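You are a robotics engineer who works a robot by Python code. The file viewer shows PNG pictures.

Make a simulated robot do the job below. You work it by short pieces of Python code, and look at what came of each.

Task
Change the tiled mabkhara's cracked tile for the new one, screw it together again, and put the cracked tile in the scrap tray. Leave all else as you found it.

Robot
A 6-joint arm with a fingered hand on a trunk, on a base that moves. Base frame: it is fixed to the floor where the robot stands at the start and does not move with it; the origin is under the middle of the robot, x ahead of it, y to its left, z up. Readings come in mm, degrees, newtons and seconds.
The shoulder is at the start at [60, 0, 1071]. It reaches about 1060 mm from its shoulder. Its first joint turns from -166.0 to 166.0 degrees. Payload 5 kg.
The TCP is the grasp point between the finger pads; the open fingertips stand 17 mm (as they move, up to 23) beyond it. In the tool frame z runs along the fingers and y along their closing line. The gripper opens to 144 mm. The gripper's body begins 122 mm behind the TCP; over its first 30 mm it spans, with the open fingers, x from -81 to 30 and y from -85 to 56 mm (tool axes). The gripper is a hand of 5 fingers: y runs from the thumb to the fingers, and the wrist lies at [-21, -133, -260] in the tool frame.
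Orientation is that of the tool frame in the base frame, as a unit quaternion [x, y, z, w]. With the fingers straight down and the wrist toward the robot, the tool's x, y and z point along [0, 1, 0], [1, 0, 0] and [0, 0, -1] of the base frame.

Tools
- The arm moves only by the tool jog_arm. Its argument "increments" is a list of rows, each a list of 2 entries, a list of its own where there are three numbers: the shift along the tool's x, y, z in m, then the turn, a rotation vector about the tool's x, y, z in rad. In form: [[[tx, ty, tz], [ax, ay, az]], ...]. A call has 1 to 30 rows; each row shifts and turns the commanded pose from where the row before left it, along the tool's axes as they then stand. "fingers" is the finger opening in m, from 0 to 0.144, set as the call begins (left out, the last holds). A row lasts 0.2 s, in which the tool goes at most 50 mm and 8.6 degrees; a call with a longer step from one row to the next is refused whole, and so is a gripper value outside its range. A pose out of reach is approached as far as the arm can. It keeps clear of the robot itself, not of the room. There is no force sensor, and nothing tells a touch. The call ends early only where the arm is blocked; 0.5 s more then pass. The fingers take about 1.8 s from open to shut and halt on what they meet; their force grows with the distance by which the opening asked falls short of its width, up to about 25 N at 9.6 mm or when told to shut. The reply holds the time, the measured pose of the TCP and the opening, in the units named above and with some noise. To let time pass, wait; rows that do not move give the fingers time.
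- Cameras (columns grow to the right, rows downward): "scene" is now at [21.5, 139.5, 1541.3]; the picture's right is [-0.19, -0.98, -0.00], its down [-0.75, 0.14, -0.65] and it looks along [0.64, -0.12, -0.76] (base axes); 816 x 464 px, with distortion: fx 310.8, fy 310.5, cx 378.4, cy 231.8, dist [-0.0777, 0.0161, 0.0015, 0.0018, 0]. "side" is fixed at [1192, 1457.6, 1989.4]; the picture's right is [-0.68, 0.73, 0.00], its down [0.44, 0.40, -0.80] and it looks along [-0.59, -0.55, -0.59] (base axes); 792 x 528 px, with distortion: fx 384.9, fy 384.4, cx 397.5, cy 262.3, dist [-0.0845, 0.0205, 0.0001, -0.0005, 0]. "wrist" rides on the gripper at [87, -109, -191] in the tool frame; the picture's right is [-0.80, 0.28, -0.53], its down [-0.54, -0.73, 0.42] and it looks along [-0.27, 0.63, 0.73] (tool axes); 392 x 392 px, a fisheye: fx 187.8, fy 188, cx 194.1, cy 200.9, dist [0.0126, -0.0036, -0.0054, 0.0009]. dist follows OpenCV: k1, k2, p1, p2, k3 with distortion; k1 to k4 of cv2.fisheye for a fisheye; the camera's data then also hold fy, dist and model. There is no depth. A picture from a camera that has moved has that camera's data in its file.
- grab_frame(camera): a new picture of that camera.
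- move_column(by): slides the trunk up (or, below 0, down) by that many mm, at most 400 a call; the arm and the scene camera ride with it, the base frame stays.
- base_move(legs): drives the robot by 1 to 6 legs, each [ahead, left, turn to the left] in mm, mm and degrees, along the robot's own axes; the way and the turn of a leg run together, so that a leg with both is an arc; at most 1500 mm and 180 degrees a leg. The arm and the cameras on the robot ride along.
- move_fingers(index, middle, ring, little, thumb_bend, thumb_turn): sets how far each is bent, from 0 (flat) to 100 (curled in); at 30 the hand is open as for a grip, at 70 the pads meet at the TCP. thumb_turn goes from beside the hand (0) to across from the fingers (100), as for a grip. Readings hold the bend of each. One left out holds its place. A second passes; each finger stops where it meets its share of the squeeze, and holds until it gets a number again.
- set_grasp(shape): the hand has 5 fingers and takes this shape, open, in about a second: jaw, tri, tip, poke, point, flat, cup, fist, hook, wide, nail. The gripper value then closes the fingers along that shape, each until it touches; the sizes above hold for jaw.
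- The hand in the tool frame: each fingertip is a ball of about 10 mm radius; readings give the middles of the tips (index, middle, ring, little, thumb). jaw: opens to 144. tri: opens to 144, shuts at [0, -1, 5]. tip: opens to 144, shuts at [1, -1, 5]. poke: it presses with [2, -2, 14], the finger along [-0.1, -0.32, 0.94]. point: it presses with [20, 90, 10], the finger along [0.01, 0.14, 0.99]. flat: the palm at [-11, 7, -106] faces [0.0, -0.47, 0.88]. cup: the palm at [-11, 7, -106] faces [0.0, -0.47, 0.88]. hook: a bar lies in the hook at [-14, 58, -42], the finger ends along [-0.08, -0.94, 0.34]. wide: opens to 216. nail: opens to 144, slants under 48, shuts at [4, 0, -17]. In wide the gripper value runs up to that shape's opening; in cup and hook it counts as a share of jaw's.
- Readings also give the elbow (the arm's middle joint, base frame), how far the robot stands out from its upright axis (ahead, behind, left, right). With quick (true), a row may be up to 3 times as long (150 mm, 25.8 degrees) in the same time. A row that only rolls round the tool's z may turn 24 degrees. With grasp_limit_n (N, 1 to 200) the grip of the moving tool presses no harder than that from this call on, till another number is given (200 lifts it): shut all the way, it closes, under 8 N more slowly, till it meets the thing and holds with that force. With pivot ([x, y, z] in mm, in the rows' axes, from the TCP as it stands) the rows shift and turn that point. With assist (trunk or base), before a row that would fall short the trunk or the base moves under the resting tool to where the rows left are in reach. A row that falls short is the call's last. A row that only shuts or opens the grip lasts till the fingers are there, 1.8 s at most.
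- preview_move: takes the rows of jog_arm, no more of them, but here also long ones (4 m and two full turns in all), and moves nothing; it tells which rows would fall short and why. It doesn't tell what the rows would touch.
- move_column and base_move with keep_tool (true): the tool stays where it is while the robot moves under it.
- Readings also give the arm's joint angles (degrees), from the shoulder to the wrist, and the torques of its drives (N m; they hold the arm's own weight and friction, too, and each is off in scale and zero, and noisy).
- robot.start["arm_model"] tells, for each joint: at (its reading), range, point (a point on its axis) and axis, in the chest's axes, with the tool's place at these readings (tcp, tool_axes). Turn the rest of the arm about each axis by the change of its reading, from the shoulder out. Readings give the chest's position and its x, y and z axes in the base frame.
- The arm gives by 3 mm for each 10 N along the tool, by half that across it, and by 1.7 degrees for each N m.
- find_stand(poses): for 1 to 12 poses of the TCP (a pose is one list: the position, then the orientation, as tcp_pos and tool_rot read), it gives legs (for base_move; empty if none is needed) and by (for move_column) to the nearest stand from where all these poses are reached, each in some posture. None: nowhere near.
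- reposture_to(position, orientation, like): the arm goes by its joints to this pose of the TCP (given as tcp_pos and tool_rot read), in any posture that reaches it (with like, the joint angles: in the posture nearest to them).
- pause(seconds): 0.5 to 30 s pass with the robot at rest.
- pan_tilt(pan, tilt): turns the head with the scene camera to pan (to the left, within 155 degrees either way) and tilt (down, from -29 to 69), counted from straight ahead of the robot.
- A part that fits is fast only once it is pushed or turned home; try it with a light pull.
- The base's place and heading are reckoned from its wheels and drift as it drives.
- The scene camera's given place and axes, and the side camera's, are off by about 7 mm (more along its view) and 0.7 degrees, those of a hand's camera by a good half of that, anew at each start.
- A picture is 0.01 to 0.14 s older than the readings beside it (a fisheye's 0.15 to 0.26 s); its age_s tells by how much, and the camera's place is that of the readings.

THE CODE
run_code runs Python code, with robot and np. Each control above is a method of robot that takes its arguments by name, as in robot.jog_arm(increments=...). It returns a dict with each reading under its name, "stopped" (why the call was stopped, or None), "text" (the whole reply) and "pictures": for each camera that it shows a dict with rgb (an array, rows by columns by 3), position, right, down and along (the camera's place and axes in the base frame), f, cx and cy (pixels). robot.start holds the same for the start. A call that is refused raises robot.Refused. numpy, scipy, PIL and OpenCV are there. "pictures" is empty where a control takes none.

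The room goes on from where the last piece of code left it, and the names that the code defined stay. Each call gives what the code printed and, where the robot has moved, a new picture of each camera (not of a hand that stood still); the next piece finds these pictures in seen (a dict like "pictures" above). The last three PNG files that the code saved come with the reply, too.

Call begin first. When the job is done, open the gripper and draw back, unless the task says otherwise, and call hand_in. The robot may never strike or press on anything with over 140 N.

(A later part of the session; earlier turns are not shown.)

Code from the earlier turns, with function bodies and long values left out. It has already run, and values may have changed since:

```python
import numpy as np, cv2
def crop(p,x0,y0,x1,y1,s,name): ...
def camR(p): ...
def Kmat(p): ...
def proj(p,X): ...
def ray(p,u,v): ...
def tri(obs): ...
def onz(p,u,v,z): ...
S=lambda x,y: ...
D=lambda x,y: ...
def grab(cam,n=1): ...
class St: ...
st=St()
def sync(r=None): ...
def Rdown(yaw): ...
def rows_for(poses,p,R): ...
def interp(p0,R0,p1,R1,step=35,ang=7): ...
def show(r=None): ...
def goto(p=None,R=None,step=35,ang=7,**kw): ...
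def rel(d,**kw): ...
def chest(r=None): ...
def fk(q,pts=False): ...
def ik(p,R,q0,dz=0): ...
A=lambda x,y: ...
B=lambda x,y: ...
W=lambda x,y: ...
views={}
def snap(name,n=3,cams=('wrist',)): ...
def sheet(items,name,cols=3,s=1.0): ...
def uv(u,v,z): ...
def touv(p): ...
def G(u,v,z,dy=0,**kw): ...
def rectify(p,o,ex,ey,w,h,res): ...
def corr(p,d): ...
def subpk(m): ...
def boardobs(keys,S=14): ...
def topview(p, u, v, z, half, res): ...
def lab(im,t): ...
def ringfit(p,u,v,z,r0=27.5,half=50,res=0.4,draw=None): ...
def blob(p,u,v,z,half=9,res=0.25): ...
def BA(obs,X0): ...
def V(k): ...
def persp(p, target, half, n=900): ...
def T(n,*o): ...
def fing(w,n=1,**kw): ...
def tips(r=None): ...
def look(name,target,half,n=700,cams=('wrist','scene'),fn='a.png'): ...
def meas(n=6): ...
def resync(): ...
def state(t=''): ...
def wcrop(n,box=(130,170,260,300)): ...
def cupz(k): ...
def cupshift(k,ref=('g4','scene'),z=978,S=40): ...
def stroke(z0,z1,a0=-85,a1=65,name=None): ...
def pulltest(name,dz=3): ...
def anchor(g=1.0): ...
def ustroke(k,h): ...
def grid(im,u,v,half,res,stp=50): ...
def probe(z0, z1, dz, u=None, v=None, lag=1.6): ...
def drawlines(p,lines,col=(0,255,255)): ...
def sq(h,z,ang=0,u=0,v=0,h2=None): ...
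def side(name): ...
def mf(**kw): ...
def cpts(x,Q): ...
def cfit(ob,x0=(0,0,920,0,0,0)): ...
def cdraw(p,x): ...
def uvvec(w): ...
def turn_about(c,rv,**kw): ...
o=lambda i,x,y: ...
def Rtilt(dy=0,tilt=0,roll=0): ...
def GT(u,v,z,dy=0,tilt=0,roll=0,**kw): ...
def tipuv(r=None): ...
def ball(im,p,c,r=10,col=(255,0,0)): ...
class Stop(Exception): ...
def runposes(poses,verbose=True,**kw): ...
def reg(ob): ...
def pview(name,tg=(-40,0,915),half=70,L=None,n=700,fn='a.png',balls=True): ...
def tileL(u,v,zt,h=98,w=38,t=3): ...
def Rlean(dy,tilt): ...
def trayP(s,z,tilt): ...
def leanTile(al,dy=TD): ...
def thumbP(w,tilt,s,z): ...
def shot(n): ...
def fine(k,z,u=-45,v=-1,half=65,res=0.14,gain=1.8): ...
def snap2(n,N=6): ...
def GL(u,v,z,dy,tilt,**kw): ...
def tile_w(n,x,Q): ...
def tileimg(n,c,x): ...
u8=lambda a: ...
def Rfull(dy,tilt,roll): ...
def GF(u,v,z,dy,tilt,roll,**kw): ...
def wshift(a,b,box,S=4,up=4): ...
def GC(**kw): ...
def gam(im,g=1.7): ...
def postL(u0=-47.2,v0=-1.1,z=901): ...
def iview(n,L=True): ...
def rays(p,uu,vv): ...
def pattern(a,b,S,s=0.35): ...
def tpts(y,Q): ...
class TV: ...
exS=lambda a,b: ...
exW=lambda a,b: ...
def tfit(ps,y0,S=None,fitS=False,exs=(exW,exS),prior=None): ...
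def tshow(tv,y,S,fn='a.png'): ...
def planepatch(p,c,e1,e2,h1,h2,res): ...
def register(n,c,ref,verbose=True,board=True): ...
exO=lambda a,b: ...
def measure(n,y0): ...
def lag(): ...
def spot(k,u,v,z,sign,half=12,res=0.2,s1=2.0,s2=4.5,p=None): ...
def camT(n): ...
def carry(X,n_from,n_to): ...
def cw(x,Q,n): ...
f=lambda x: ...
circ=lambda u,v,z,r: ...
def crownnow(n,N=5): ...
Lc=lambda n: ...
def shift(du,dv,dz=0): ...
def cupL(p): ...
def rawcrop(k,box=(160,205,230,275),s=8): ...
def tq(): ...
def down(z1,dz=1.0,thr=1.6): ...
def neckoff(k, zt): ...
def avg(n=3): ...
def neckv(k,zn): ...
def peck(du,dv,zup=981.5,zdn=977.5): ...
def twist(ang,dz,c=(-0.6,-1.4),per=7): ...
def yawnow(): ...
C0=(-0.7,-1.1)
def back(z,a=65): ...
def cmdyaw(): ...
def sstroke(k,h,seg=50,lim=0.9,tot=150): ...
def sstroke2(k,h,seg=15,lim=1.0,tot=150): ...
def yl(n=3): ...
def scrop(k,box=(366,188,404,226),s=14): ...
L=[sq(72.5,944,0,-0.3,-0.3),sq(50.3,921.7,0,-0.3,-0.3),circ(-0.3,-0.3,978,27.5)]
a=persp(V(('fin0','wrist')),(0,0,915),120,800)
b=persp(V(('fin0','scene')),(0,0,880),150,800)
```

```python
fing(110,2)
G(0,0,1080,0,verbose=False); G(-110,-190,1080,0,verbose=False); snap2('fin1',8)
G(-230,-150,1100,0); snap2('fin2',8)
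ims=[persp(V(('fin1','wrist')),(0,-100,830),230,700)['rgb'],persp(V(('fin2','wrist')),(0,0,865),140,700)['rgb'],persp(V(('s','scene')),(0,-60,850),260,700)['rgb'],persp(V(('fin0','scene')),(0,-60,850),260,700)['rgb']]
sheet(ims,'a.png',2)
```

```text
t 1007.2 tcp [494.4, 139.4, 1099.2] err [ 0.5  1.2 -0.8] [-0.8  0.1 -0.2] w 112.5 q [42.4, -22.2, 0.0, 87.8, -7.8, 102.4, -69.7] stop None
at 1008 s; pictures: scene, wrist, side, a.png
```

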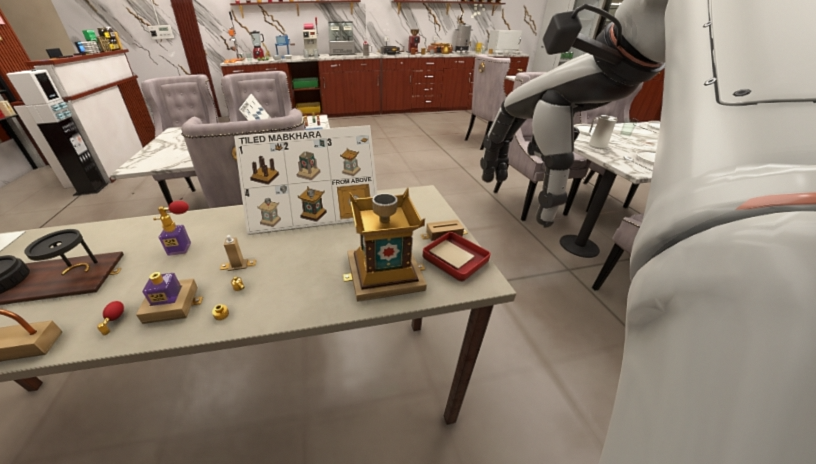

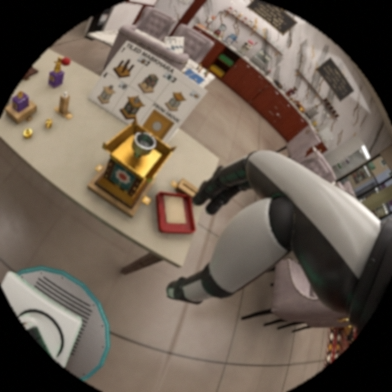

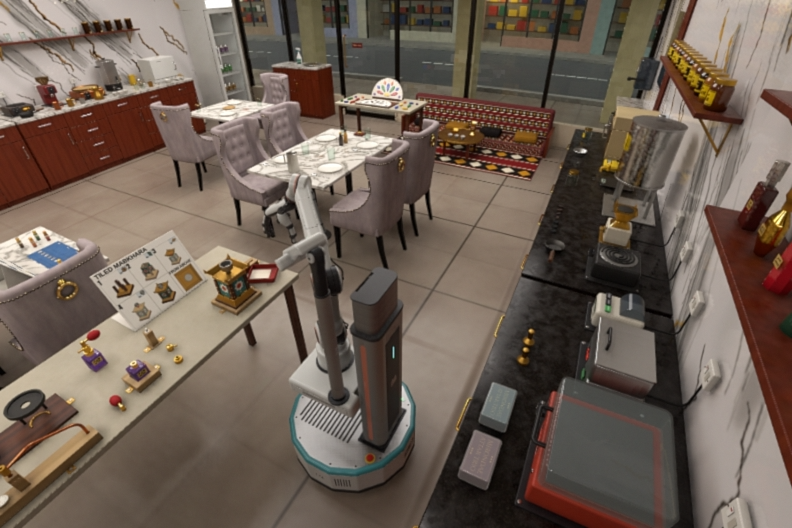

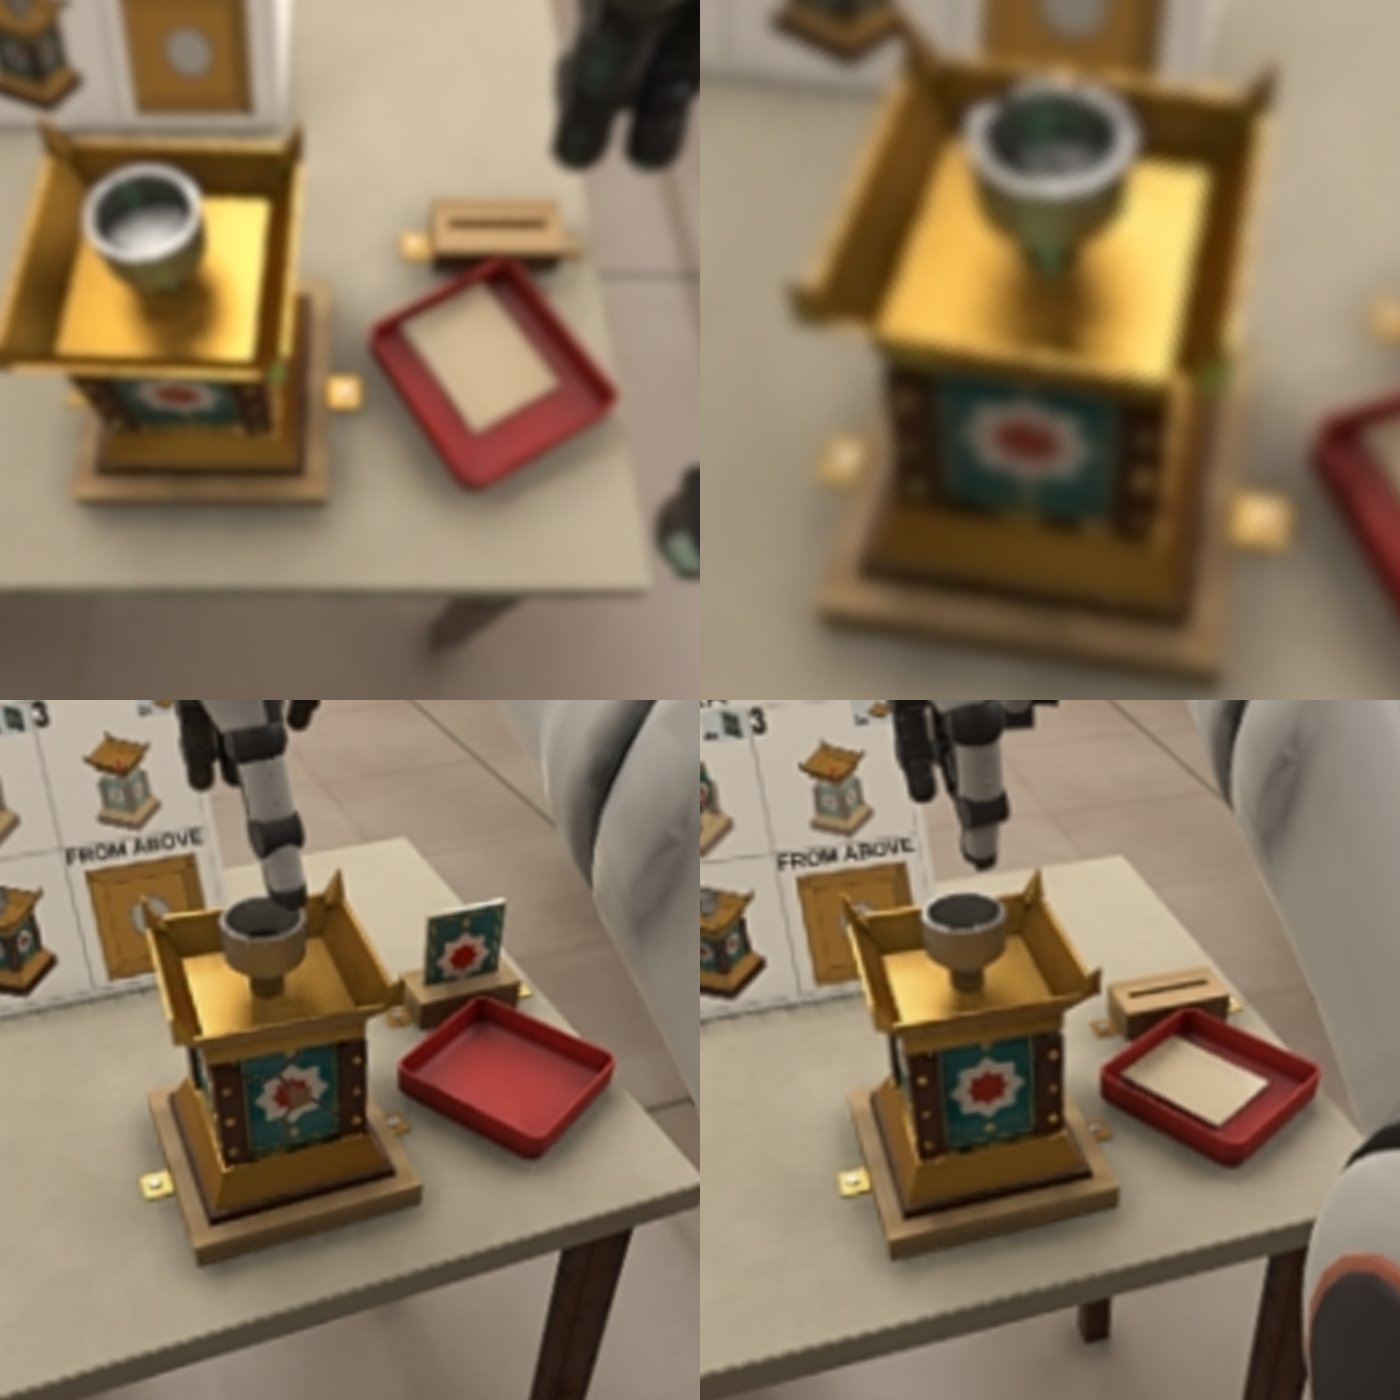

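Request:
hand_in()

```text
Handed in.
```

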